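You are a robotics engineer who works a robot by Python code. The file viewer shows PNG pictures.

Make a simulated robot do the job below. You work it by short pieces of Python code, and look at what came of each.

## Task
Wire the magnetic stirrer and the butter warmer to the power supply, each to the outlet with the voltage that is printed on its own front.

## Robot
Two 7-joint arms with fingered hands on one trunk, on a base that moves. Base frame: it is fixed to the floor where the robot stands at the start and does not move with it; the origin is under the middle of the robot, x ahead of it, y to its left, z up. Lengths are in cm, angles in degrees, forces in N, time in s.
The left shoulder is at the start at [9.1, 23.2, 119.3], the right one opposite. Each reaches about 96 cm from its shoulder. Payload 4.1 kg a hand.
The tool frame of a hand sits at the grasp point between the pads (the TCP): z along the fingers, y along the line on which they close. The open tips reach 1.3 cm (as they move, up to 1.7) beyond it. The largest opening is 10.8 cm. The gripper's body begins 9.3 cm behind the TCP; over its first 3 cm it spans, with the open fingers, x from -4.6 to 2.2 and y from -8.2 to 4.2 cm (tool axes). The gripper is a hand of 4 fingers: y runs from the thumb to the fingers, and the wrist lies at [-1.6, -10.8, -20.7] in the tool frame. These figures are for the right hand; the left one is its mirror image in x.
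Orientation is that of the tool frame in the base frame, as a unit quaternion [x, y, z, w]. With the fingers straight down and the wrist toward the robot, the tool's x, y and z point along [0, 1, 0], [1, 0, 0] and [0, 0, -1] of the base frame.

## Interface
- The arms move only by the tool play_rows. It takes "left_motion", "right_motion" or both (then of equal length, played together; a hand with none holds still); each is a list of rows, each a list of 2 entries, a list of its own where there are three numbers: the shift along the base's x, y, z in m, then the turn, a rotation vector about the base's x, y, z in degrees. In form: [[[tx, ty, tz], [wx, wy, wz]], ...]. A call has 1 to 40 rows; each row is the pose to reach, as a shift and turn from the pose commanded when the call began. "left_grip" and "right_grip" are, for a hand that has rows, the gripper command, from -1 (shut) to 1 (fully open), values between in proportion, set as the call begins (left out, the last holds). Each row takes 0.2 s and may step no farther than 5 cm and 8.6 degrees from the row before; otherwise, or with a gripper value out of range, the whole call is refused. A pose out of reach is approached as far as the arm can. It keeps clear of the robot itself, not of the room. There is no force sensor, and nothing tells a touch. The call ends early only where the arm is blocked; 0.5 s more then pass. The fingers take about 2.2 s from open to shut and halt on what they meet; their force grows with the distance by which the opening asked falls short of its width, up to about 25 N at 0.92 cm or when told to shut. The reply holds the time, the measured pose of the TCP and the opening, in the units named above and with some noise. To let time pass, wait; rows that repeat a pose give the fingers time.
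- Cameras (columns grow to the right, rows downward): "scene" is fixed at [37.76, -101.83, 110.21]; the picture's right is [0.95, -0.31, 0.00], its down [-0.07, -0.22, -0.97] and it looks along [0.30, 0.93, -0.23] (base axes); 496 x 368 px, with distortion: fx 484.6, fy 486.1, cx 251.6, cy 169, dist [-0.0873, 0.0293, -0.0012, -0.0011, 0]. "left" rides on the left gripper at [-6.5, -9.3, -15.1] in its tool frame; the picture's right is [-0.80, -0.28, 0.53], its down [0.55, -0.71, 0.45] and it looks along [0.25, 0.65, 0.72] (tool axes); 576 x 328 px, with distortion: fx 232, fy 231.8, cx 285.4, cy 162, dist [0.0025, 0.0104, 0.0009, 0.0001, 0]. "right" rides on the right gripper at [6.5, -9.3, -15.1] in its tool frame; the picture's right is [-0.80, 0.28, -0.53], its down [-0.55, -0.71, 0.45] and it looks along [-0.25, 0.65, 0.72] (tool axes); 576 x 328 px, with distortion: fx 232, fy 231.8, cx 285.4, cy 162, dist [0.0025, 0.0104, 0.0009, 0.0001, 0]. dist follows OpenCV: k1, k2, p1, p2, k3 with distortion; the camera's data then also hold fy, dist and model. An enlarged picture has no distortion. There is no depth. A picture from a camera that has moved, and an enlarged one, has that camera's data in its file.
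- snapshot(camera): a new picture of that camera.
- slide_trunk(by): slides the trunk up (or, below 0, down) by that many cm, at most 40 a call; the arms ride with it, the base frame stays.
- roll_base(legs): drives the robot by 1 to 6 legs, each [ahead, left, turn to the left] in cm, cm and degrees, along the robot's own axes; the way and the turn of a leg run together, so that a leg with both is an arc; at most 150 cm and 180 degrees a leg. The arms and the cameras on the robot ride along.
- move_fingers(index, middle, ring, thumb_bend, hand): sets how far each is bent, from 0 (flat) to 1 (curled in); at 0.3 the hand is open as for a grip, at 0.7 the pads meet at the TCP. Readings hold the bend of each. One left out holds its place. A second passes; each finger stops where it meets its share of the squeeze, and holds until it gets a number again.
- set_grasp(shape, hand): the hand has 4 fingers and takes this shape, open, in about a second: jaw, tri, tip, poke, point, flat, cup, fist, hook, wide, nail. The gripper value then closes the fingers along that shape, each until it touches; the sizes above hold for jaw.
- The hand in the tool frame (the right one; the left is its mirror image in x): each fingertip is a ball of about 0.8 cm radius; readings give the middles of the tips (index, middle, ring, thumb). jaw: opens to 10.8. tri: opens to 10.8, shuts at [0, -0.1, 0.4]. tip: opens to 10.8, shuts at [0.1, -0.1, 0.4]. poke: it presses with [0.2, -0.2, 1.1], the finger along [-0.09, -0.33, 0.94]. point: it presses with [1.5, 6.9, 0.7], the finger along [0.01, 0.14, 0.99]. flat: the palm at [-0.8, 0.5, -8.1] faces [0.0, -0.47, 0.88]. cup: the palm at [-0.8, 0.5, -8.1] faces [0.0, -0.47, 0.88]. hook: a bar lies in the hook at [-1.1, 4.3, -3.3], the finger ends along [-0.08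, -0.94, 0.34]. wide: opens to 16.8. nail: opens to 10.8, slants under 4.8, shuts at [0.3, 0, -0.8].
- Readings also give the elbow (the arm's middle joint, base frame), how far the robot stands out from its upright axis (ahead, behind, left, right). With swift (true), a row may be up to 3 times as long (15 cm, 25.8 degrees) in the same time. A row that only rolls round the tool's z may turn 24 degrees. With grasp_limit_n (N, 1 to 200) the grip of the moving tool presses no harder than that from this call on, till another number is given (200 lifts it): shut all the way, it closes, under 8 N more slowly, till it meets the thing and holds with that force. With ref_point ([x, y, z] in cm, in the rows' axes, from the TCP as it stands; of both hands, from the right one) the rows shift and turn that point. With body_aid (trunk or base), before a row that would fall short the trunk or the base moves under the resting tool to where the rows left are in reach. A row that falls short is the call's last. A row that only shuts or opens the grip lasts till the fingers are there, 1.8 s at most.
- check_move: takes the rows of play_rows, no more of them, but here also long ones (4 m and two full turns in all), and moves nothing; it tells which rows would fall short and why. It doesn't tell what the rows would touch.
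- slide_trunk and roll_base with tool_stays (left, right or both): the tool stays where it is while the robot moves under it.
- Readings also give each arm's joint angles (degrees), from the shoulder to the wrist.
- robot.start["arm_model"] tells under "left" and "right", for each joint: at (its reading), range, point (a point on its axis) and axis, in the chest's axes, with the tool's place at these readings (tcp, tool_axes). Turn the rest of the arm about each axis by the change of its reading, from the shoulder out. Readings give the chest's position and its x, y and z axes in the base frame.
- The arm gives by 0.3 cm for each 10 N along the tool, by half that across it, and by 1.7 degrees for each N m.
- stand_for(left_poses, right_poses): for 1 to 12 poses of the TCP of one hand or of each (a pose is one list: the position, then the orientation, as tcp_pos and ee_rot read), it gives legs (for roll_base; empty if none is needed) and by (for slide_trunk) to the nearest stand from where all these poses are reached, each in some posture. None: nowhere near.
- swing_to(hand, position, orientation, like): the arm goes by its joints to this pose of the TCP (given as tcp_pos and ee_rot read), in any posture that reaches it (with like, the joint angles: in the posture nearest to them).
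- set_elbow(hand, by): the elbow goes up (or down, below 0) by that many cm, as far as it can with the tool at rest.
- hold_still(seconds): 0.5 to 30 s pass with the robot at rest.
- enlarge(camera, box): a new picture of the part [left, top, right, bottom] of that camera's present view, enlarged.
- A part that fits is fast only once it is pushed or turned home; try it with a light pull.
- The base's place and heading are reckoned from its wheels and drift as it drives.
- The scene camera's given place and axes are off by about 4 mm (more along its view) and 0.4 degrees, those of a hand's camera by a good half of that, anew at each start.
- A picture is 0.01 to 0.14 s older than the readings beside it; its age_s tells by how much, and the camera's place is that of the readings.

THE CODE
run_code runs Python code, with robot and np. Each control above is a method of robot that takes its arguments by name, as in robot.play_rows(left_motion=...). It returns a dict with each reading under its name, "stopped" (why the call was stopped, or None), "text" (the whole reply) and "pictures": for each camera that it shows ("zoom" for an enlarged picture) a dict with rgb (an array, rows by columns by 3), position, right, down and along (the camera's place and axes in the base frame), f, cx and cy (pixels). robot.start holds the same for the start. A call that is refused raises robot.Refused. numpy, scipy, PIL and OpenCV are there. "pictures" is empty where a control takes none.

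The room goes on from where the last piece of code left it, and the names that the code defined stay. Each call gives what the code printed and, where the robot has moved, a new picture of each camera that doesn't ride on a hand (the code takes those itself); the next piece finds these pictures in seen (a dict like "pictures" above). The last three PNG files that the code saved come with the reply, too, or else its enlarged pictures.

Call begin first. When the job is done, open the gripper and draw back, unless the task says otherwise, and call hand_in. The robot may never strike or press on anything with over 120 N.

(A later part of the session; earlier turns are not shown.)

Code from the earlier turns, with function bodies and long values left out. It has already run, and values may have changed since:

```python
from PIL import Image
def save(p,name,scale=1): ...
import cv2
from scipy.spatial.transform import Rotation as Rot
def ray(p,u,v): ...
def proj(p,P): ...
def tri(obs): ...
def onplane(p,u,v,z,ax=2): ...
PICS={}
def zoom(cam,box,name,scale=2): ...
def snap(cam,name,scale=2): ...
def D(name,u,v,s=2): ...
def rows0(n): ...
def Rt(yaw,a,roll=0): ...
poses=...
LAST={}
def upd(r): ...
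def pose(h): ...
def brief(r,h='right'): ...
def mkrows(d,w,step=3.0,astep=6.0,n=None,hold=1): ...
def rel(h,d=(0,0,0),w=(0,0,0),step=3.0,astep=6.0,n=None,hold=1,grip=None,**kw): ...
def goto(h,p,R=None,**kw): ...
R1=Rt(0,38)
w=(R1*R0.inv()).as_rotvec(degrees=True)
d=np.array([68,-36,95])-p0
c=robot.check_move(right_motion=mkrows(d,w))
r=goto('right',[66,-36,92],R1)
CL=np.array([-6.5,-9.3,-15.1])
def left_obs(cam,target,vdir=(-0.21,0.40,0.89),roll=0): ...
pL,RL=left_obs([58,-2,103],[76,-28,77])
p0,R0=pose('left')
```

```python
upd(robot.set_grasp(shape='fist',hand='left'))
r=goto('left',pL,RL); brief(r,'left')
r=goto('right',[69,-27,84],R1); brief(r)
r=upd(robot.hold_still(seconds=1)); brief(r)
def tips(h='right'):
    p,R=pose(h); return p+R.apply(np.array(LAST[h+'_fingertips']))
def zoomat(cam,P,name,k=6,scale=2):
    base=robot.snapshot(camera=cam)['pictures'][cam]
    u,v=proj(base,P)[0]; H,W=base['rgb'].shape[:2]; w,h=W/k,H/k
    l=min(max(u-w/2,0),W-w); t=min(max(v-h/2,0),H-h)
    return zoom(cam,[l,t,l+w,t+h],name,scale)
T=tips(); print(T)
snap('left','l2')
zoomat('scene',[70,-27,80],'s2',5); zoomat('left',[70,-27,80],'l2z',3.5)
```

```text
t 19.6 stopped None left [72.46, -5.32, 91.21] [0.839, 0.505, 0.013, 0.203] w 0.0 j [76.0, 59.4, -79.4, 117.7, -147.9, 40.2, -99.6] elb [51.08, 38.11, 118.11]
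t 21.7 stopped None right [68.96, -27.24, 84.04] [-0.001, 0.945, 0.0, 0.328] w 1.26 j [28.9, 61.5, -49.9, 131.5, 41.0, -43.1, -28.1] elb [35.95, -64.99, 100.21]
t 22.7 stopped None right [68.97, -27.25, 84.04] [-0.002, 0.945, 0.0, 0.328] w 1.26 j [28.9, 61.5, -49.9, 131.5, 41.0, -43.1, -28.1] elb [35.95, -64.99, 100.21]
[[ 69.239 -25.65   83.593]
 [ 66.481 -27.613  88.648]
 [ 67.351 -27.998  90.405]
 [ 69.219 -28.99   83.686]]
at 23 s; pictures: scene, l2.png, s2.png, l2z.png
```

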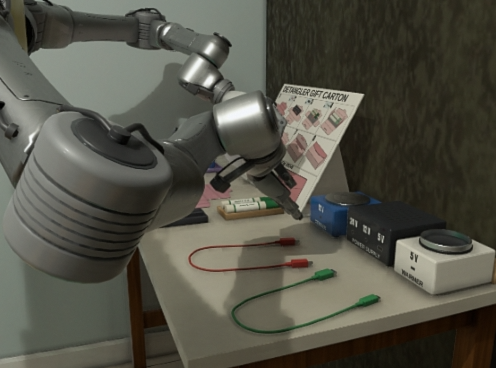

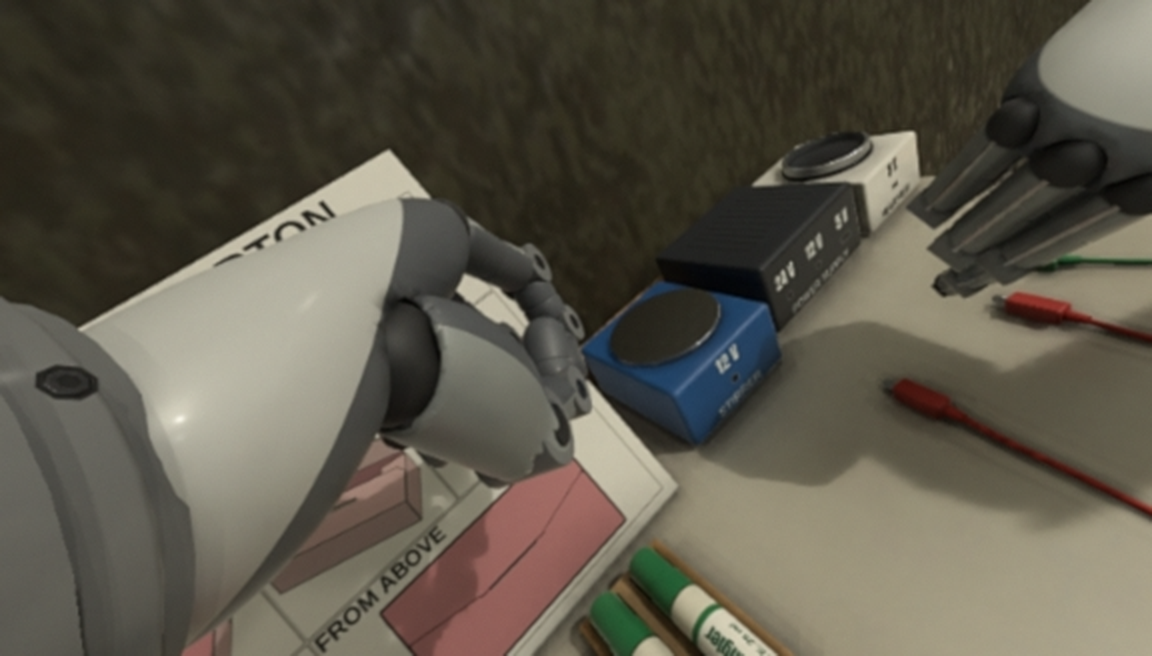

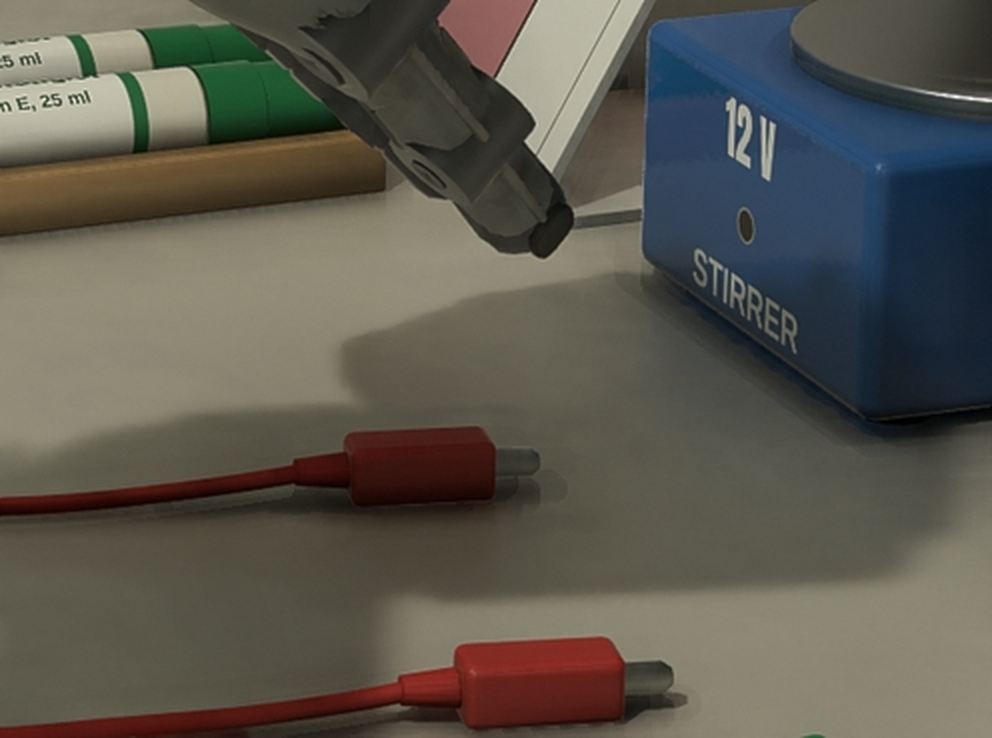

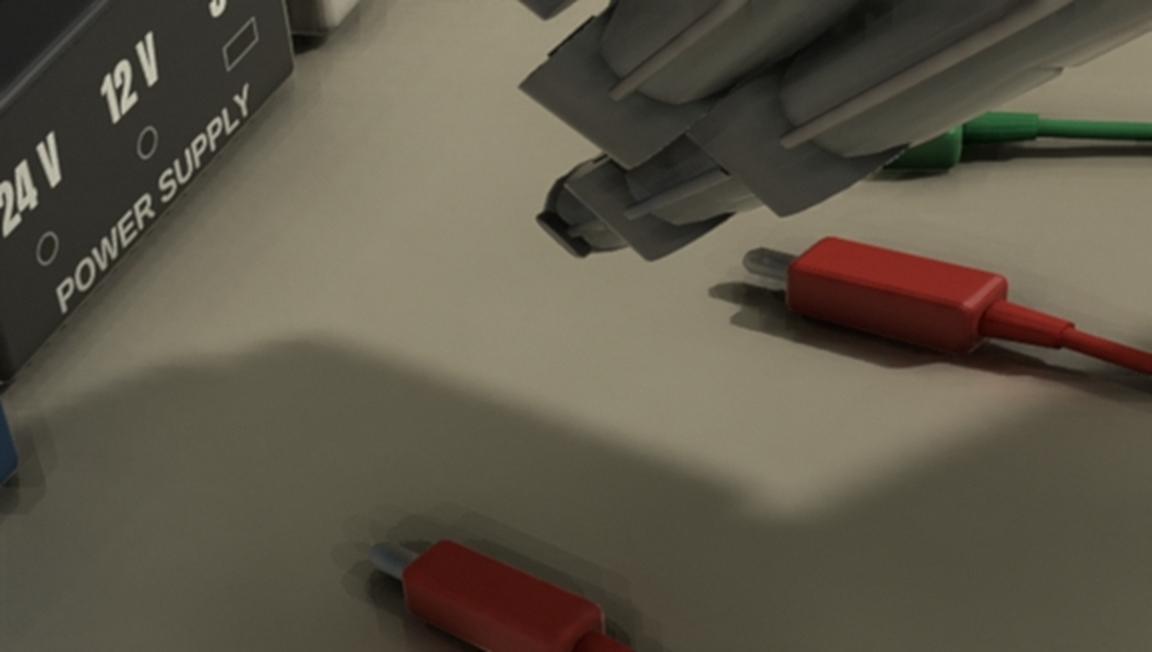

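```python
def overlay(name,balls=(),pts=(),lines=(),scale=2,out=None,gamma=1.0,pic=None):
    p=PICS[name] if pic is None else pic
    a=(255*(p['rgb']/255.)**gamma).astype(np.uint8)
    im=cv2.resize(a,None,fx=scale,fy=scale,interpolation=cv2.INTER_CUBIC)
    S=lambda uv:tuple(int(round(((x+.5)*scale-.5)*16)) for x in uv)
    for c,rad in balls:
        d=np.array(c)-p['position'];d/=np.linalg.norm(d);e1=np.cross(d,[0,0,1.]);e1/=np.linalg.norm(e1);e2=np.cross(d,e1)
        th=np.linspace(0,2*np.pi,41)[:,None]
        uv=proj(p,np.array(c)+rad*(np.cos(th)*e1+np.sin(th)*e2))
        for i in range(0,40,2): cv2.line(im,S(uv[i]),S(uv[i+1]),(0,255,255),1,cv2.LINE_AA,4)
    for P in pts:
        cv2.circle(im,S(proj(p,P)[0]),40,(255,255,0),1,cv2.LINE_AA,4)
    for a,b in lines:
        uv=proj(p,[a,b]); cv2.line(im,S(uv[0]),S(uv[1]),(0,255,255),1,cv2.LINE_AA,4)
    Image.fromarray(im).save((out or name+'_o')+'.png')
zoomat('right',T[[0,3]].mean(0),'r2z',2.5)
B=[(T[0],.8),(T[3],.8)]
overlay('s2',B,gamma=.7);overlay('l2z',B,gamma=.7);overlay('r2z',B,gamma=.7)
```

```text
at 23 s; pictures: s2_o.png, l2z_o.png, r2z_o.png
```

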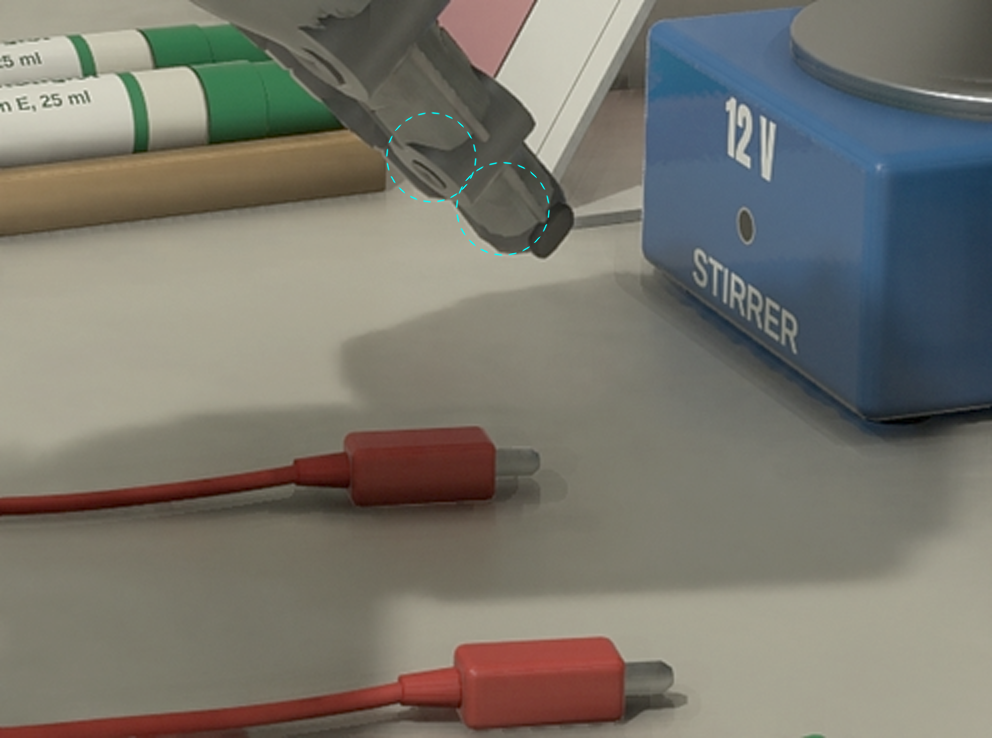

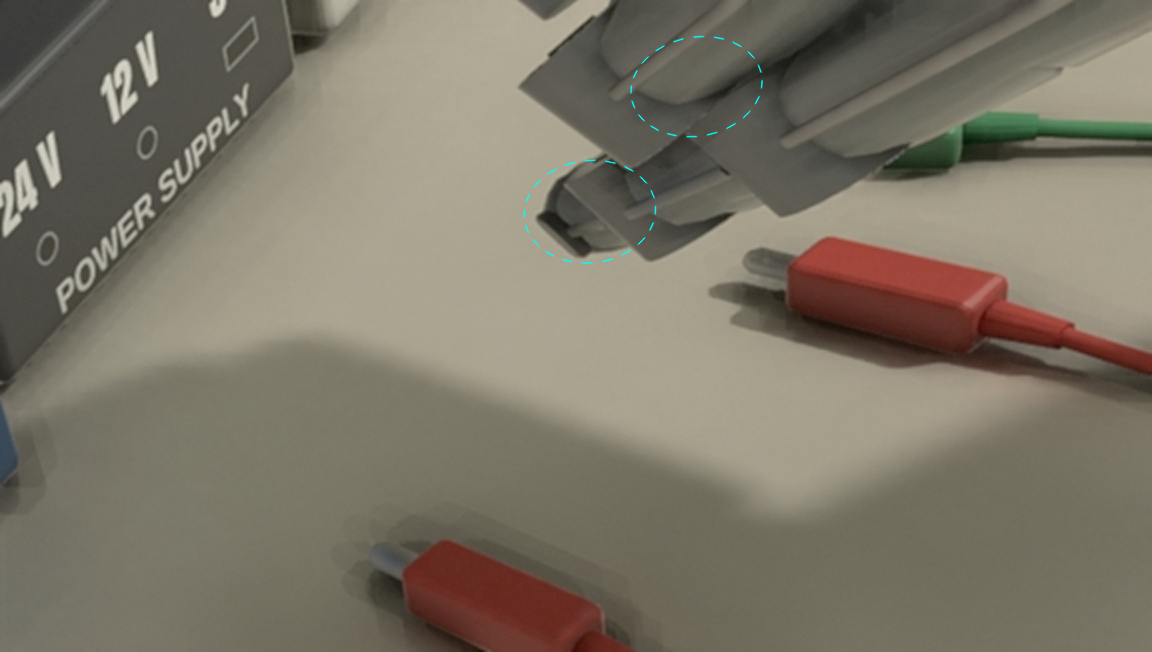

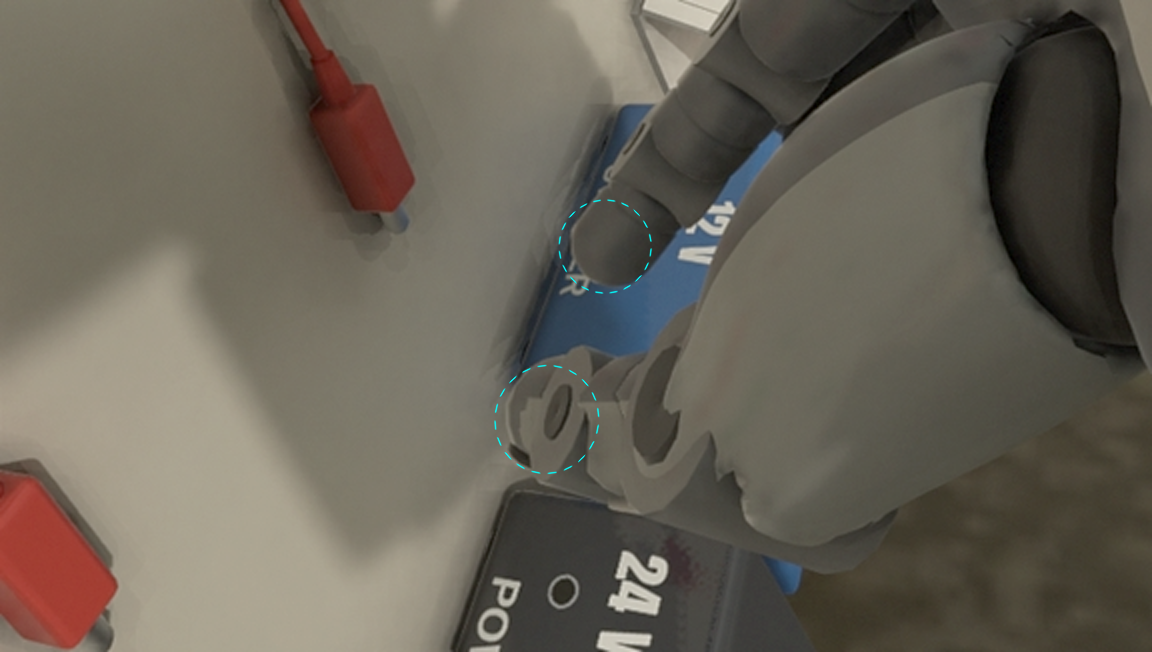

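```python
SOCK={'ps24':np.array([81.34,-27.32,78.77]),'ps12':np.array([81.52,-31.62,78.77]),'ps5':np.array([81.70,-35.9,78.77]),'st':np.array([79.35,-17.77,78.77]),'wa':np.array([82.09,-44.6,78.77])}
YAW={'ps24':2.4,'ps12':2.4,'ps5':2.4,'st':0.,'wa':0.}
def ortho(p,C,e1,e2,hw,hh,res=100):
    a=np.arange(-int(hw*res),int(hw*res)+1)/res;b=np.arange(-int(hh*res),int(hh*res)+1)/res
    A,Bb=np.meshgrid(a,b)
    P=C+A.reshape(-1,1)*e1+Bb.reshape(-1,1)*e2
    uv=proj(p,P).reshape(A.shape+(2,)).astype(np.float32)
    return cv2.remap(p['rgb'],uv[...,0],uv[...,1],cv2.INTER_CUBIC)
def faceaxes(k):
    y=np.radians(YAW[k]); return np.array([np.sin(y),-np.cos(y),0]),np.array([0,0,-1.])
from scipy.signal import fftconvolve
from scipy.ndimage import gaussian_filter
def findsock(p,k,C=None):
    e1,e2=faceaxes(k); C=SOCK[k].copy() if C is None else C.copy()
    hw0={'ps5':1.0,'wa':.8}.get(k,.6)
    for it,(hw,hh) in enumerate([(hw0+.7,.85),(hw0+.2,.65),(hw0,.55)]):
        pa=ortho(p,C,e1,e2,hw,hh,50); g=pa.astype(float).mean(2)
        g=gaussian_filter(g,1); g=g-np.median(g)
        c=fftconvolve(g,g); i,j=np.unravel_index(np.argmax(c),c.shape)
        q=c.max()/(g*g).sum()
        i=min(max(i,1),c.shape[0]-2);j=min(max(j,1),c.shape[1]-2)
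        di=(c[i-1,j]-c[i+1,j])/(2*(c[i-1,j]-2*c[i,j]+c[i+1,j]));dj=(c[i,j-1]-c[i,j+1])/(2*(c[i,j-1]-2*c[i,j]+c[i,j+1]))
        C=C+e1*((j+dj)/2-(g.shape[1]-1)/2)/50+e2*((i+di)/2-(g.shape[0]-1)/2)/50
    return proj(p,C)[0],q,ortho(p,C,e1,e2,1.2,.7,50)
def zraw(cam,P,k=6,base=None):
    if base is None: base=robot.snapshot(camera=cam)['pictures'][cam]
    u,v=proj(base,P)[0]; H,W=base['rgb'].shape[:2]; w,h=W/k,H/k
    if not(5<u<W-5 and 5<v<H-5): return None
    l=min(max(u-w/2,0),W-w); t=min(max(v-h/2,0),H-h)
    return robot.enlarge(camera=cam,box=[int(round(b)) for b in [l,t,l+w,t+h]])['pictures']['zoom']
OBS=[]
def collect(cam,tag):
    base=robot.snapshot(camera=cam)['pictures'][cam]; row=[]
    for k in SOCK:
        z=zraw(cam,SOCK[k],5,base)
        if z is None: row.append(np.zeros((71,121,3),np.uint8)); continue
        uv,q,pa=findsock(z,k)
        OBS.append(dict(cam=cam,tag=tag,k=k,p=z,uv=uv,q=q,pose=pose(cam) if cam!='scene' else None))
        pa=pa.copy();cv2.putText(pa,'%d %.2f'%(len(OBS)-1,q),(2,12),0,.4,(255,255,0),1);cv2.circle(pa,(60,35),1,(255,0,0),-1);row.append(pa)
    return np.hstack(row)
sheet=[]
for i,(P,R) in enumerate([([66,-24,90],Rt(0,38)),([70,-38,88],Rt(0,38)),([66,-32,92],Rt(25,38)),([66,-44,90],Rt(-20,42)),([70,-36,94],Rt(0,15))]):
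    r=goto('right',P,R); r=upd(robot.hold_still(seconds=.5)); brief(r)
    sheet.append(collect('right',i))
sheet.append(collect('scene',0)); sheet.append(collect('left',0))
Image.fromarray(np.vstack(sheet)).resize((1210,994)).save('sheet.png')
```

```text
t 24.5 stopped None right [65.73, -23.97, 89.83] [0.003, 0.945, 0.0, 0.326] w 1.26 j [32.6, 60.7, -48.3, 140.9, 39.1, -53.6, -19.2] elb [37.95, -64.3, 100.96]
t 27.5 stopped None right [70.12, -37.72, 87.89] [-0.001, 0.945, 0.001, 0.327] w 1.26 j [30.9, 80.1, -47.7, 129.7, 65.4, -29.5, -42.6] elb [32.24, -69.88, 110.92]
t 30.3 stopped None right [66.01, -32.12, 92.14] [-0.202, 0.924, 0.067, 0.318] w 1.26 j [42.1, 82.0, -46.7, 130.9, 105.7, -38.6, -81.1] elb [34.74, -69.24, 114.75]
t 33.2 stopped None right [66.12, -44.24, 89.91] [0.16, 0.921, -0.061, 0.351] w 1.26 j [7.0, 83.1, -30.3, 136.9, 31.3, -33.9, -9.4] elb [24.17, -71.86, 110.0]
t 35.6 stopped None right [70.07, -35.83, 93.96] [0.002, 0.991, -0.001, 0.131] w 1.26 j [49.9, 76.7, -45.4, 121.1, 100.8, -55.4, -44.9] elb [38.43, -67.54, 114.4]
at 36 s; pictures: scene, sheet.png
```

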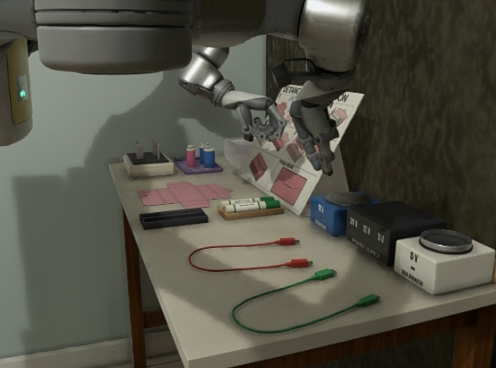

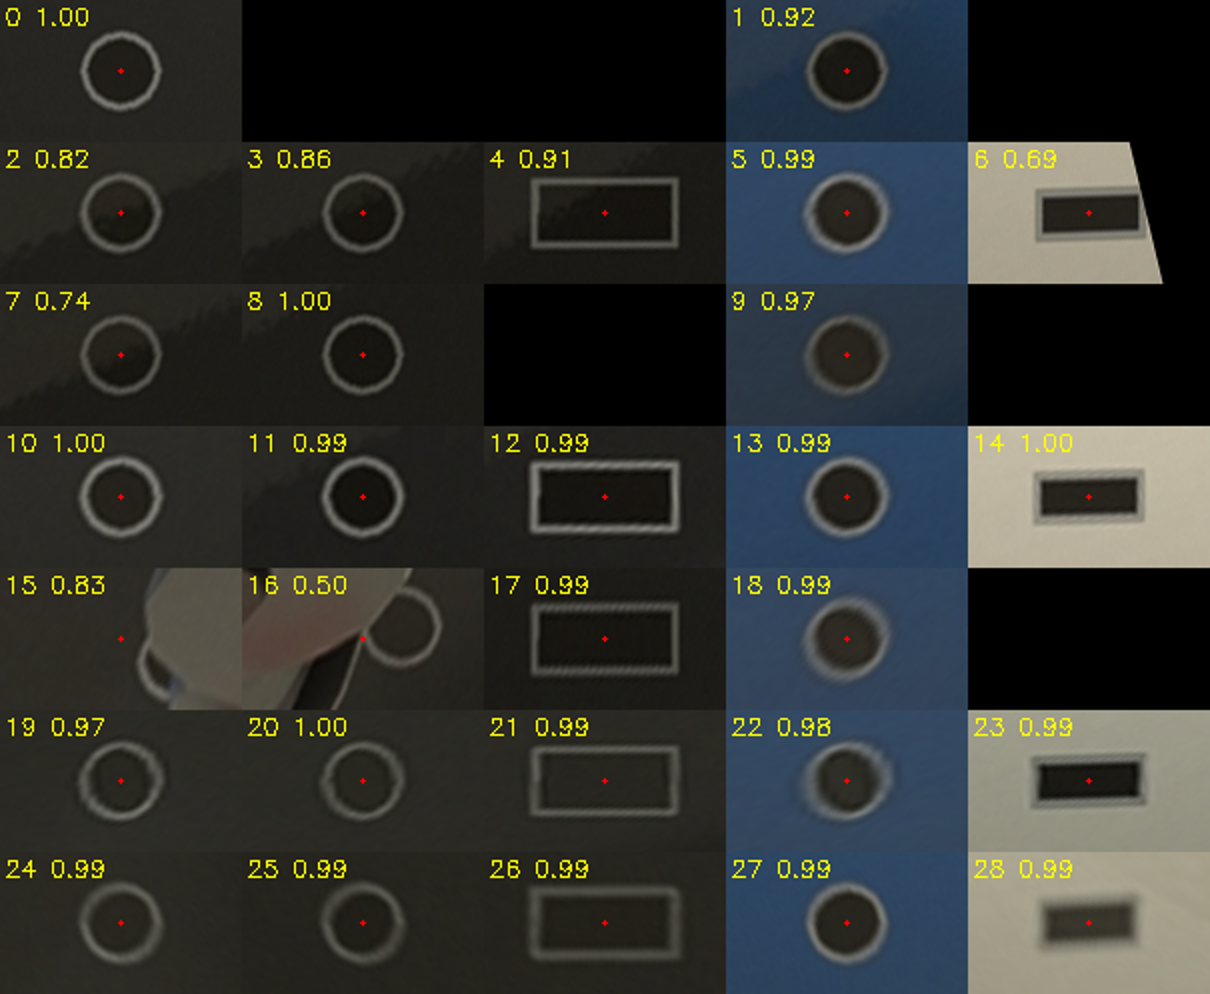

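```python
from scipy.optimize import least_squares
def corr(p,c,local=True):
    # c: 3 shift (cm) and 3 turn (deg), in frame F (base or tool)
    q=dict(p); F=c[1] if c[1] is not None else Rot.identity(); x=c[0]
    dR=Rot.from_rotvec(F.apply(x[3:]),degrees=True)
    q['position']=np.array(p['position'])+F.apply(x[:3])
    for a in ['right','down','along']: q[a]=dR.apply(np.array(p[a],float))
    return q
good=[o for i,o in enumerate(OBS) if i not in (6,15,16)]
KS=list(SOCK)
Rr2=Rot.from_quat([-0.002,0.945,0,0.328])
def perp(p,uv,P):
    o,d=ray(p,*uv); e=P-o; return e-d*(e@d)
def res(x):
    he,sc,le=x[:6],x[6:12],x[12:18];L=x[18:33].reshape(5,3);pn=x[33:].reshape(5,6)
    out=[]
    for o in good:
        if o['cam']=='right': p=corr(corr(o['p'],(he,o['pose'][1])),(pn[o['tag']],None))
        else: p=corr(o['p'],(sc if o['cam']=='scene' else le,None))
        out+=list(perp(p,o['uv'],L[KS.index(o['k'])])/.015)
    for nm,uv,i,c in [('r2z',(612,247),0,(he,Rr2)),('r2z',(553,415),3,(he,Rr2)),('s2',(513,207),3,(sc,None)),('l2z',(597,203),0,(le,None))]:
        _,u,v=D(nm,*uv); out+=list(perp(corr(PICS[nm],c),(u,v),T[i])/.08)
    out+=list(he/[.2,.2,.2,.25,.25,.25])+list(sc/.5)+list(le/.3)+list((pn/[.04,.04,.04,.08,.08,.08]).ravel())
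    return np.array(out)
x0=np.r_[np.zeros(18),np.array([SOCK[k] for k in KS]).ravel(),np.zeros(30)]
sol=least_squares(res,x0);x=sol.x
HE,SC,LE=x[:6],x[6:12],x[12:18]
print(HE,SC,LE,sep='\n');print(x[18:33].reshape(5,3));print(x[33:].reshape(5,6));print(np.sqrt((sol.fun[:3*len(good)]**2).mean())*.015, sol.fun[3*len(good):3*len(good)+12]*.08)
for i,k in enumerate(KS): SOCK[k]=x[18+3*i:21+3*i].copy()
def fix(cam,p):
    if cam=='scene': return corr(p,(SC,None))
    if cam=='left': return corr(p,(LE,None))
    return corr(p,(HE,pose('right')[1]))
def shot(cam,P,name,k=6,sv=True,scale=2):
    PICS[name]=fix(cam,zraw(cam,P,k))
    if sv: save(PICS[name],name+'.png',scale)
    return PICS[name]
r=goto('right',[64,-40,96],Rt(0,25)); r=upd(robot.hold_still(seconds=.5)); brief(r)
shot('right',[80,-31,79],'r3',1.8)
shot('left',[81,-31,79],'l3',3)
shot('scene',[83,-33,79],'s3',2.5)
```

```text
[ 0.121 -0.036  0.077 -0.082  0.02   0.202]
[-0.017 -0.41  -0.196  0.273  0.135  0.187]
[ 0.064  0.164 -0.004  0.091 -0.009 -0.094]
[[ 81.142 -27.477  78.749]
 [ 81.336 -31.781  78.74 ]
 [ 81.523 -36.087  78.736]
 [ 79.118 -17.854  78.767]
 [ 81.914 -44.808  78.725]]
[[-0.015 -0.011 -0.05  -0.038  0.124 -0.023]
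 [-0.004 -0.007  0.01  -0.014 -0.016  0.026]
 [ 0.01   0.006  0.001  0.024 -0.014 -0.033]
 [ 0.032  0.016  0.01  -0.012 -0.066 -0.013]
 [-0.013 -0.007  0.028  0.057 -0.011  0.015]]
0.0030025472035170833 [-0.02   0.018 -0.012  0.032 -0.031  0.029  0.03  -0.016 -0.009  0.014  0.006  0.001]
t 37.3 stopped None right [63.97, -40.06, 96.05] [0.0, 0.976, -0.001, 0.216] w 1.26 j [37.5, 94.0, -39.2, 135.0, 100.9, -39.9, -50.3] elb [28.95, -70.93, 120.59]
at 37 s; pictures: scene, r3.png, l3.png, s3.png
```

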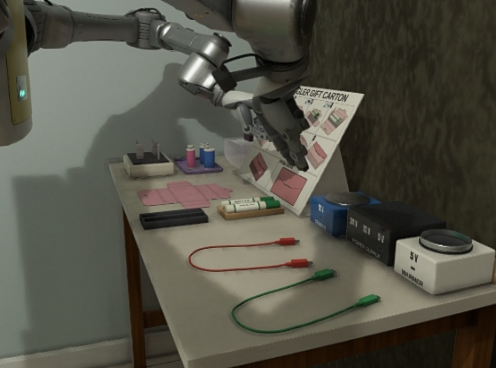

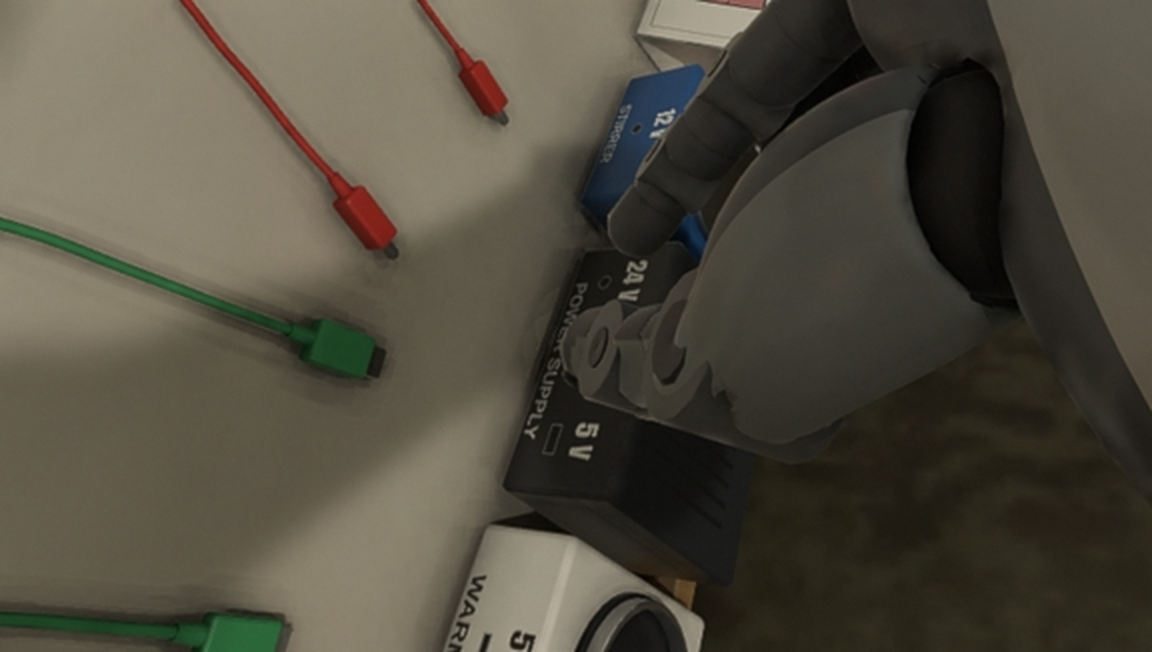

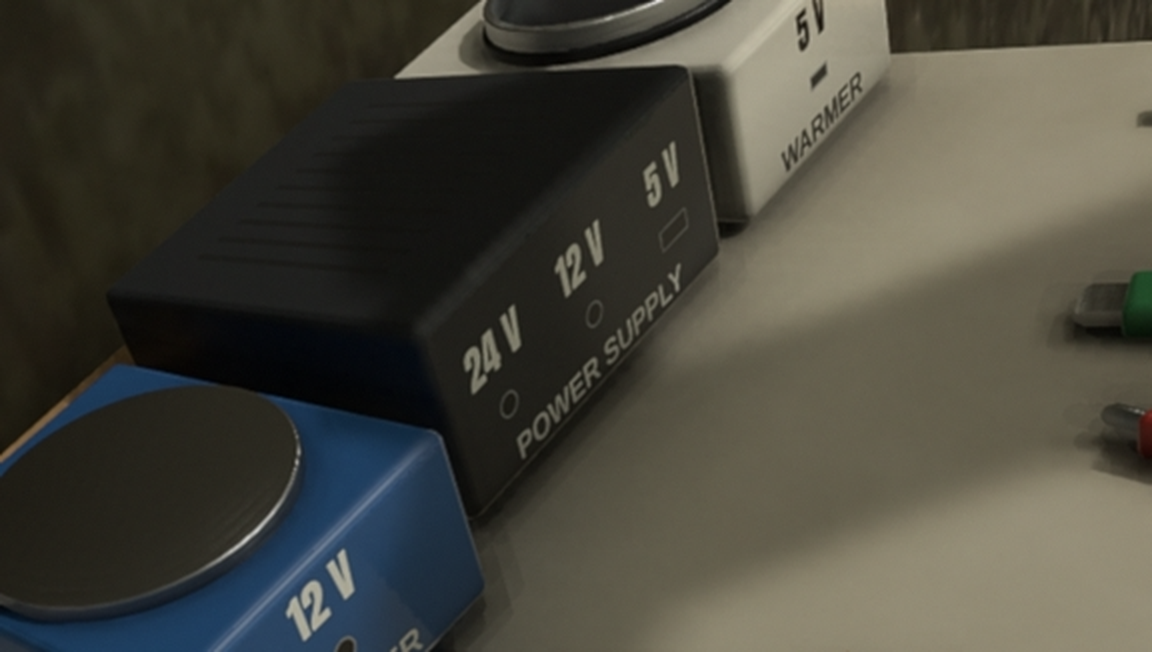

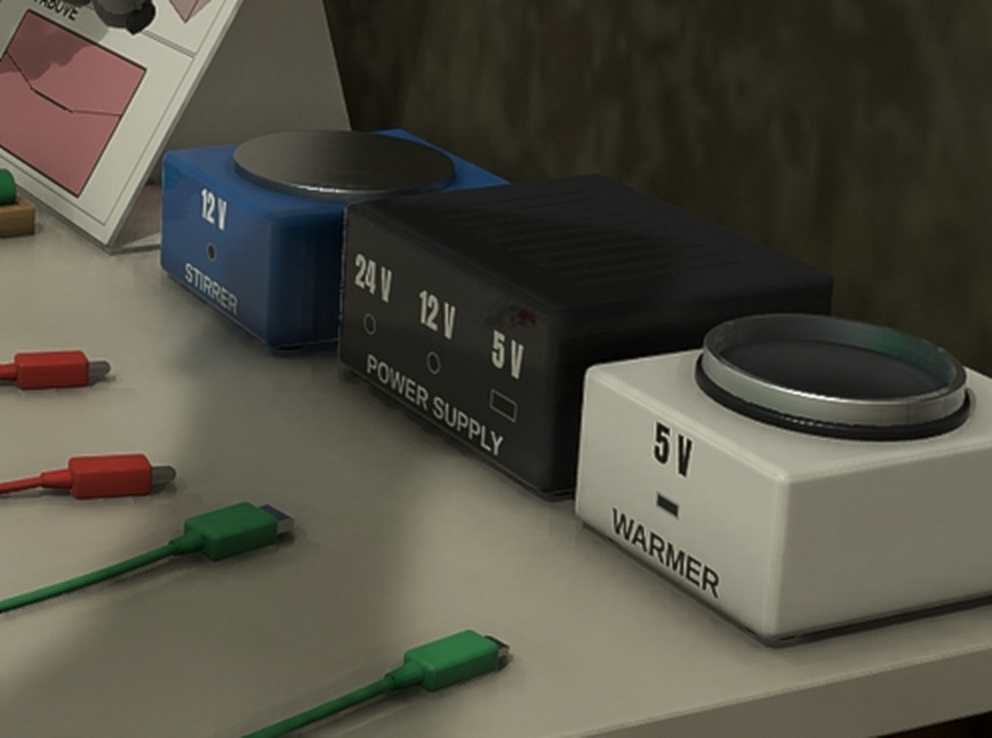

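```python
def fixo(o):
    if o['cam']=='right': return corr(o['p'],(HE,o['pose'][1]))
    return fix(o['cam'],o['p'])
for k,ids in dict(st=[13,22,27],wa=[14,23,28],ps12=[11,20,25]).items():
    best=[]
    for yaw in np.arange(-4,9,.25):
        YAW[k]=yaw;e1,e2=faceaxes(k);G=[]
        for i in ids:
            p=fixo(OBS[i]); o,d=ray(p,*OBS[i]['uv']); n=np.cross(e2,e1); C=o+d*((SOCK[k]-o)@n)/(d@n)
            g=gaussian_filter(ortho(p,C+e2*1.5,e1,e2,2.6,.7,40).astype(float).mean(2),1.5); g-=g.mean(); G.append(g/np.linalg.norm(g))
        best.append(((G[0]*G[1]).sum()+(G[0]*G[2]).sum()+(G[2]*G[1]).sum(),yaw))
    print(k,max(best)); YAW[k]=max(best)[1]
shot('scene',[70.5,-22.8,76.3],'sa',6);shot('left',[70.5,-22.8,76.3],'la',6);shot('right',[70.5,-22.8,76.3],'ra',6)
```

```text
st (np.float64(2.5529856227585457), np.float64(0.75))
wa (np.float64(2.3488676307271152), np.float64(2.25))
ps12 (np.float64(2.383704963828804), np.float64(2.5))
at 37 s; pictures: sa.png, la.png, ra.png
```

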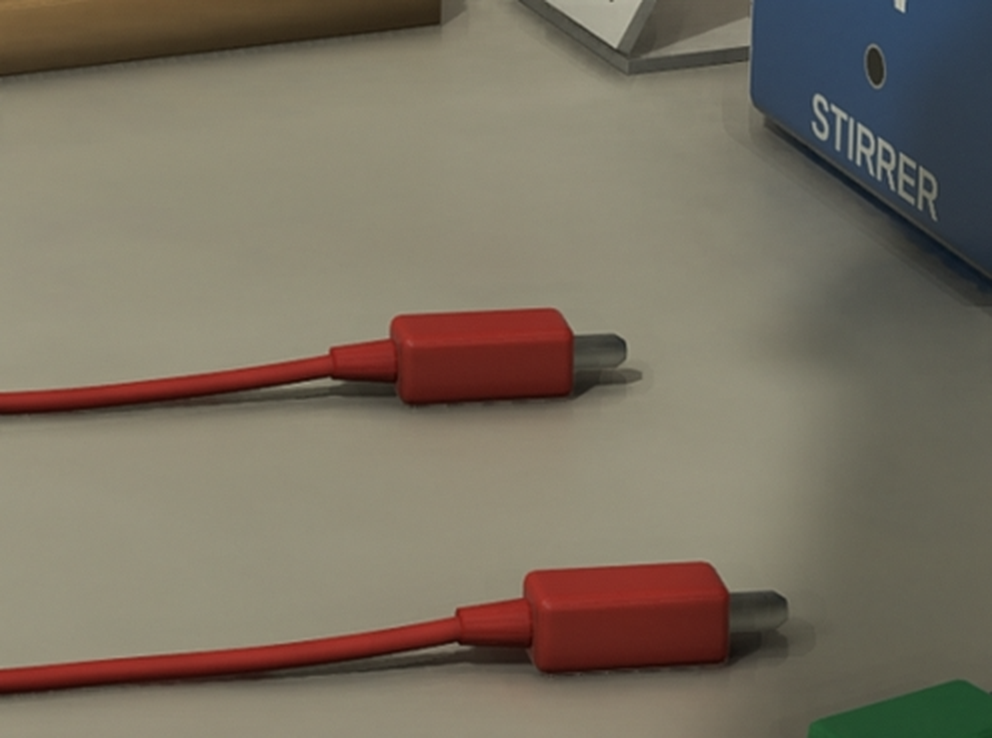

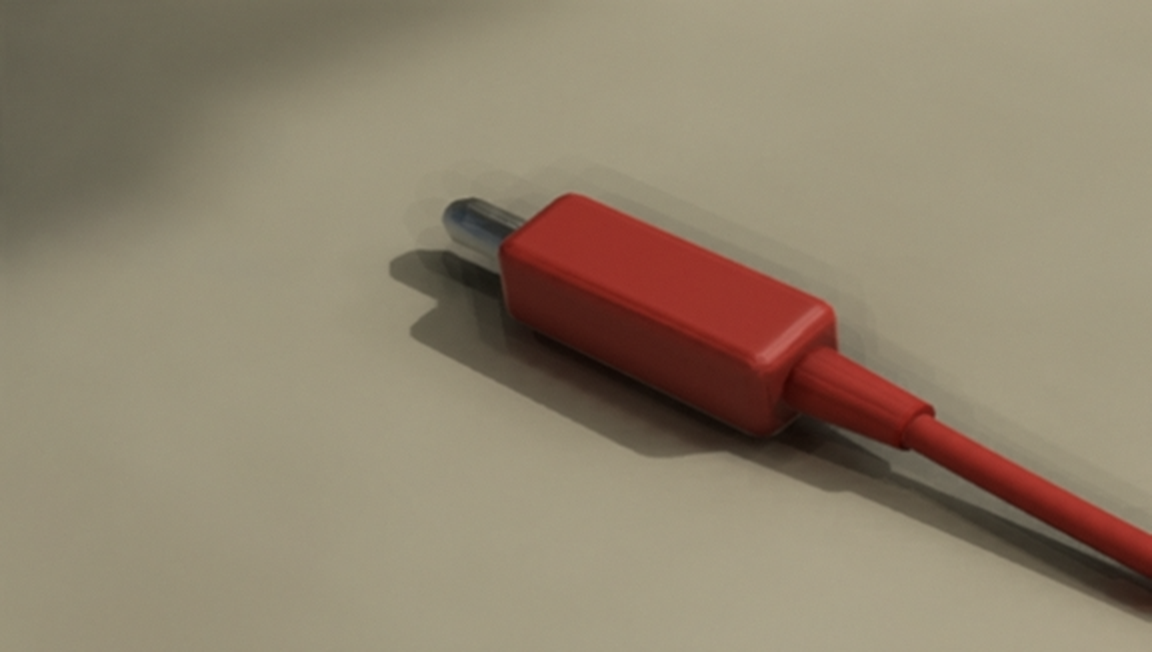

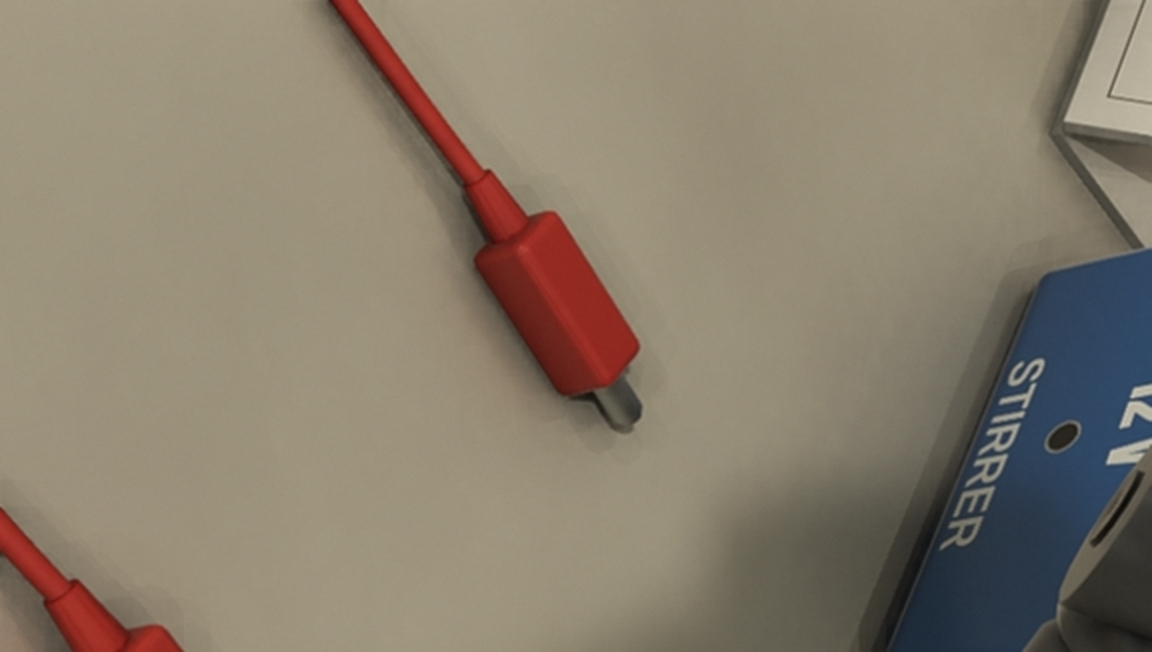

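```python
from scipy.spatial import ConvexHull
from scipy.ndimage import map_coordinates
def fib(n):
    i=np.arange(n)+.5;ph=np.arccos(1-2*i/n);th=np.pi*(1+5**.5)*i
    return np.stack([np.cos(th)*np.sin(ph),np.sin(th)*np.sin(ph),np.cos(ph)],1)
SPH=np.vstack([fib(260),np.eye(3),-np.eye(3)])
def bodypts(dim):
    L,W,H,r=dim[:4]
    return np.sign(SPH+1e-9)*(np.array([L,W,H])/2-r)+r*SPH-[L/2,0,0]
TH=np.linspace(0,2*np.pi,24,endpoint=False)
def ring(x,r): return np.stack([np.full(24,x),r*np.cos(TH),r*np.sin(TH)],1)
def reliefpts(dim):
    L=dim[0];return np.vstack([ring(-L,dim[5]),ring(-L-dim[4],dim[6])])
def tippts(m):
    t=m['tip']
    if len(t)==2: return np.vstack([ring(0,t[1]/2),ring(t[0]-.14,t[1]/2),ring(t[0],t[1]/2-.12)])
    return np.array([[x,sy*(t[1]/2-c),sz*(t[2]/2-c)] for x,c in [(0,0),(t[0]-.1,0),(t[0],.07)] for sy in(-1,1) for sz in (-1,1)])
def Rp(q): return Rot.from_euler('ZYX',q[3:6],degrees=True)   # yaw, pitch (nose down +), roll
def W_(q,P): return Rp(q).apply(P)+q[:3]
def pj(p,P):
    P=P-p['position'];z=P@p['along']
    return np.stack([p['cx']+p['f']*(P@p['right'])/z,p['cy']+p['f']*(P@p['down'])/z],1)
def chroma(p,col):
    a=p['rgb'].astype(float)
    if col=='red': d=a[...,0]-a[...,1]*1.08; 
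    else: d=a[...,1]-a[...,0]*0.97
    return gaussian_filter(d,.6),gaussian_filter(d/(a.sum(2)+12),.6)
def samples(p,q,m,sp=3):
    out=[];parts=[bodypts(m['dim']),reliefpts(m['dim'])]
    uvs=[pj(p,W_(q,P)) for P in parts];hs=[ConvexHull(u) for u in uvs]
    for k in range(2):
        uv=uvs[k];v=hs[k].vertices;eq=hs[1-k].equations
        a=v;b=np.roll(v,-1);seg=np.linalg.norm(uv[b]-uv[a],axis=1);cs=np.r_[0,np.cumsum(seg)]
        for s in np.arange(0,cs[-1],sp):
            j=np.searchsorted(cs,s,side='right')-1;t=(s-cs[j])/seg[j];c=uv[a[j]]*(1-t)+uv[b[j]]*t
            if (eq[:,:2]@c+eq[:,2]).max()<2: continue
            e=(uv[b[j]]-uv[a[j]])/seg[j];out.append((k,a[j],b[j],t,c[0],c[1],e[1],-e[0]))
    return np.array(out)
def edges(p,S,ch,rng):
    d,n=ch;s=np.arange(-rng-4,rng+4.01,.25)
    U=S[:,4:5]+S[:,6:7]*s;V=S[:,5:6]+S[:,7:8]*s
    N=map_coordinates(n,[V,U],order=1,cval=0);Dd=map_coordinates(d,[V,U],order=1,cval=0)
    gy,gx=np.gradient(gaussian_filter(n,1.2));off=np.full(len(S),np.nan)
    for i in range(len(S)):
        c=np.where((N[i,:-1]>.11)&(N[i,1:]<=.11))[0];c=c[(c>=16)&(c<len(s)-13)]
        if not len(c): continue
        j=c[np.argmin(abs(s[c]))];di=Dd[i,j-12];do=Dd[i,j+10]
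        if di-do<10: continue
        h=(di+do)/2;cc=np.where((Dd[i,j-12:j+10]>h)&(Dd[i,j-11:j+11]<=h))[0]
        if not len(cc): continue
        j=j-12+cc[-1];o=s[j]+.25*(Dd[i,j]-h)/(Dd[i,j]-Dd[i,j+1])
        u=S[i,4]+S[i,6]*o;v=S[i,5]+S[i,7]*o
        g=-np.array([map_coordinates(gx,[[v],[u]],order=1)[0],map_coordinates(gy,[[v],[u]],order=1)[0]])
        if g@S[i,6:8]<np.linalg.norm(g)*(.9 if rng<7 else .8): continue
        off[i]=o
    return off
def fitplug(names,q0,m,fitdim=False,sig=(1,1,1,15,15,5),rngs=(22,14,8,5,3,2),verbose=True):
    q=np.array(q0,float);m=dict(m);m['dim']=np.array(m['dim'],float);ps=[PICS[n] for n in names];chs=[chroma(p,m['col']) for p in ps]
    for rng in rngs:
        dat=[]
        for p,ch in zip(ps,chs):
            S=samples(p,q,m);off=edges(p,S,ch,rng);ok=np.isfinite(off);S=S[ok];off=off[ok]
            dat.append((p,S,S[:,4:6]+S[:,6:8]*off[:,None]))
        def f(x):
            dim=x[6:] if fitdim else m['dim'];b=bodypts(dim);A=W_(x,np.vstack([b,reliefpts(dim)]));o=[]
            for p,S,E in dat:
                if not len(S): continue
                uv=pj(p,A);k=S[:,0].astype(int)*len(b);c=uv[S[:,1].astype(int)+k]*(1-S[:,3:4])+uv[S[:,2].astype(int)+k]*S[:,3:4]
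                o.append(((c-E)*S[:,6:8]).sum(1))
            o.append((x[:6]-q0)/np.array(sig))
            return np.concatenate(o)
        s=least_squares(f,np.r_[q,m['dim']] if fitdim else q,loss='cauchy',f_scale=max(.5,rng/4));q=s.x[:6]
        if fitdim: m['dim']=s.x[6:]
    if verbose: print('fit',q,'n',[len(d[1]) for d in dat],'med',np.median(abs(s.fun)).round(2),m['dim'] if fitdim else '')
    return q,m
def draw(names,q,m,out='fit',sock=None,half=110,sc=3,gamma=.75,balls=()):
    ims=[]
    for n in names:
        p=PICS[n];c=pj(p,W_(q,np.array([[-.8,0,0.]])))[0]
        hw=p['f']/np.dot(q[:3]-p['position'],p['along'])*3.0; s=300/hw
        M=np.array([[s,0,300-s*c[0]],[0,s,250-s*c[1]]])
        im=cv2.warpAffine((255*(p['rgb']/255.)**gamma).astype(np.uint8),M,(600,500),flags=cv2.INTER_CUBIC)
        Tm=lambda uv:np.round((uv*s+M[:,2])*16).astype(np.int32)
        for P in [bodypts(m['dim']),reliefpts(m['dim']),tippts(m)]+[Rp(q).inv().apply(b+.8*SPH-q[:3]) for b in balls]:
            uv=pj(p,W_(q,P));h=uv[ConvexHull(uv).vertices];h=np.vstack([h,h[:1]]);cs=np.r_[0,np.cumsum(np.linalg.norm(np.diff(h,axis=0),axis=1))]
            t=np.arange(0,cs[-1],7/s)
            for pt in Tm(np.stack([np.interp(t,cs,h[:,0]),np.interp(t,cs,h[:,1])],1)): cv2.circle(im,tuple(int(a) for a in pt),10,(0,255,255),-1,cv2.LINE_AA,4)
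        if sock is not None: cv2.circle(im,tuple(int(a) for a in Tm(pj(p,np.atleast_2d(sock)))[0]),24,(255,255,0),-1,cv2.LINE_AA,4)
        ims.append(im)
    Image.fromarray(np.hstack(ims)).save(out+'.png')
MR=dict(col='red',dim=[2.6,1.2,1.2,.12,1.0,.34,.26],tip=(.95,.55))
qa,MR=fitplug(['sa','la','ra'],np.array([71.6,-22.9,76.3,-10,0,0]),MR,fitdim=True)
qa,MR=fitplug(['sa','la','ra'],qa,MR,fitdim=True)
draw(['sa','la','ra'],qa,MR)
for nm,pp in dict(st=('s_st',(186,421),(445,610)),wa=('s_wa',(180,414),(628,703))).items():
    p=fix('scene',PICS[pp[0]]);A,Bq=[onplane(p,(u+.5)/2-.5,(v+.5)/2-.5,76.0) for u,v in pp[1:]];print(nm,A,Bq,np.degrees(np.arctan2(Bq[0]-A[0],A[1]-Bq[1])))
```

```text
fit [ 71.539 -23.25   76.526  -9.618  -0.98   -0.446] n [0, 10, 0] med 0.3 [ 2.906e+00 -5.818e+08 -1.225e+05  1.027e+00 -1.022e+08  7.351e-01  1.394e+08]
fit [ 71.545 -23.199  76.489  -7.966  -0.322  -0.333] n [0, 11, 0] med 0.21 [ 2.915e+00 -5.821e+08 -1.225e+05  1.027e+00  1.293e+07  7.067e-01 -1.468e+07]
st [ 79.744 -11.859  76.   ] [ 79.821 -21.97   76.   ] 0.4360112948854478
wa [ 82.481 -39.528  76.   ] [ 82.91  -48.728  76.   ] 2.671827849217808
at 37 s; pictures: fit.png
```

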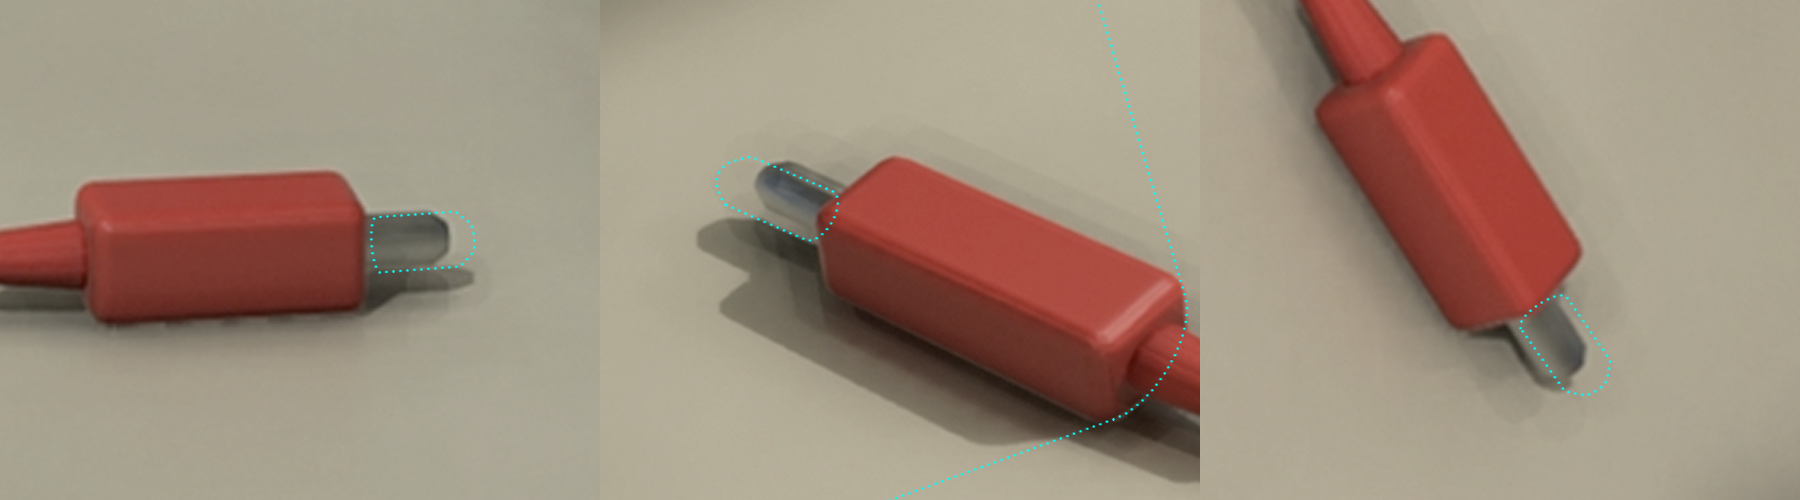

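```python
def fitplug(names,q0,m,fitdim=False,sig=(1,1,1,15,15,5),rngs=(22,14,8,5,3,2),verbose=True):
    q0=np.array(q0,float);q=q0.copy();m=dict(m);m['dim']=np.array(m['dim'],float);d0=m['dim'].copy();ps=[PICS[n] for n in names];chs=[chroma(p,m['col']) for p in ps]
    for rng in rngs:
        dat=[];fd=fitdim and rng<10
        for p,ch in zip(ps,chs):
            S=samples(p,q,m);off=edges(p,S,ch,rng);ok=np.isfinite(off);S=S[ok];off=off[ok]
            dat.append((p,S,S[:,4:6]+S[:,6:8]*off[:,None]))
        fs=max(.5,rng/4)
        def f(x):
            dim=x[6:] if fd else m['dim'];b=bodypts(dim);A=W_(x,np.vstack([b,reliefpts(dim)]));o=[]
            for p,S,E in dat:
                if not len(S): continue
                uv=pj(p,A);k=S[:,0].astype(int)*len(b);c=uv[S[:,1].astype(int)+k]*(1-S[:,3:4])+uv[S[:,2].astype(int)+k]*S[:,3:4]
                e=((c-E)*S[:,6:8]).sum(1);o.append(np.sign(e)*fs*np.sqrt(np.log1p((e/fs)**2)))
            o.append((x[:6]-q0)/np.array(sig)*2)
            if fd: o.append((dim-d0)/[.1,.1,.1,.03,.02,.05,.05])
            return np.concatenate(o)
        s=least_squares(f,np.r_[q,m['dim']] if fd else q,x_scale='jac');q=s.x[:6]
        if fd: m['dim']=s.x[6:]
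    if verbose: print('fit',q,'n',[len(d[1]) for d in dat],'med',np.median(abs(s.fun)).round(2),m['dim'] if fitdim else '')
    return q,m
MR=dict(col='red',dim=[2.6,1.2,1.2,.12,1.0,.34,.26],tip=(.95,.55))
qa,MR=fitplug(['sa','la','ra'],np.array([71.3,-23.0,76.5,-10,0,0]),MR,fitdim=True)
qa,MR=fitplug(['sa','la','ra'],qa,MR,fitdim=True)
draw(['sa','la','ra'],qa,MR)
```

```text
fit [ 71.24  -23.269  76.509 -10.319  -0.119   2.071] n [49, 138, 95] med 0.18 [2.749 1.145 1.169 0.147 1.004 0.355 0.252]
fit [ 71.245 -23.271  76.507 -10.327  -0.073   2.785] n [50, 139, 95] med 0.18 [2.763 1.152 1.188 0.169 1.006 0.357 0.25 ]
at 37 s; pictures: fit.png
```

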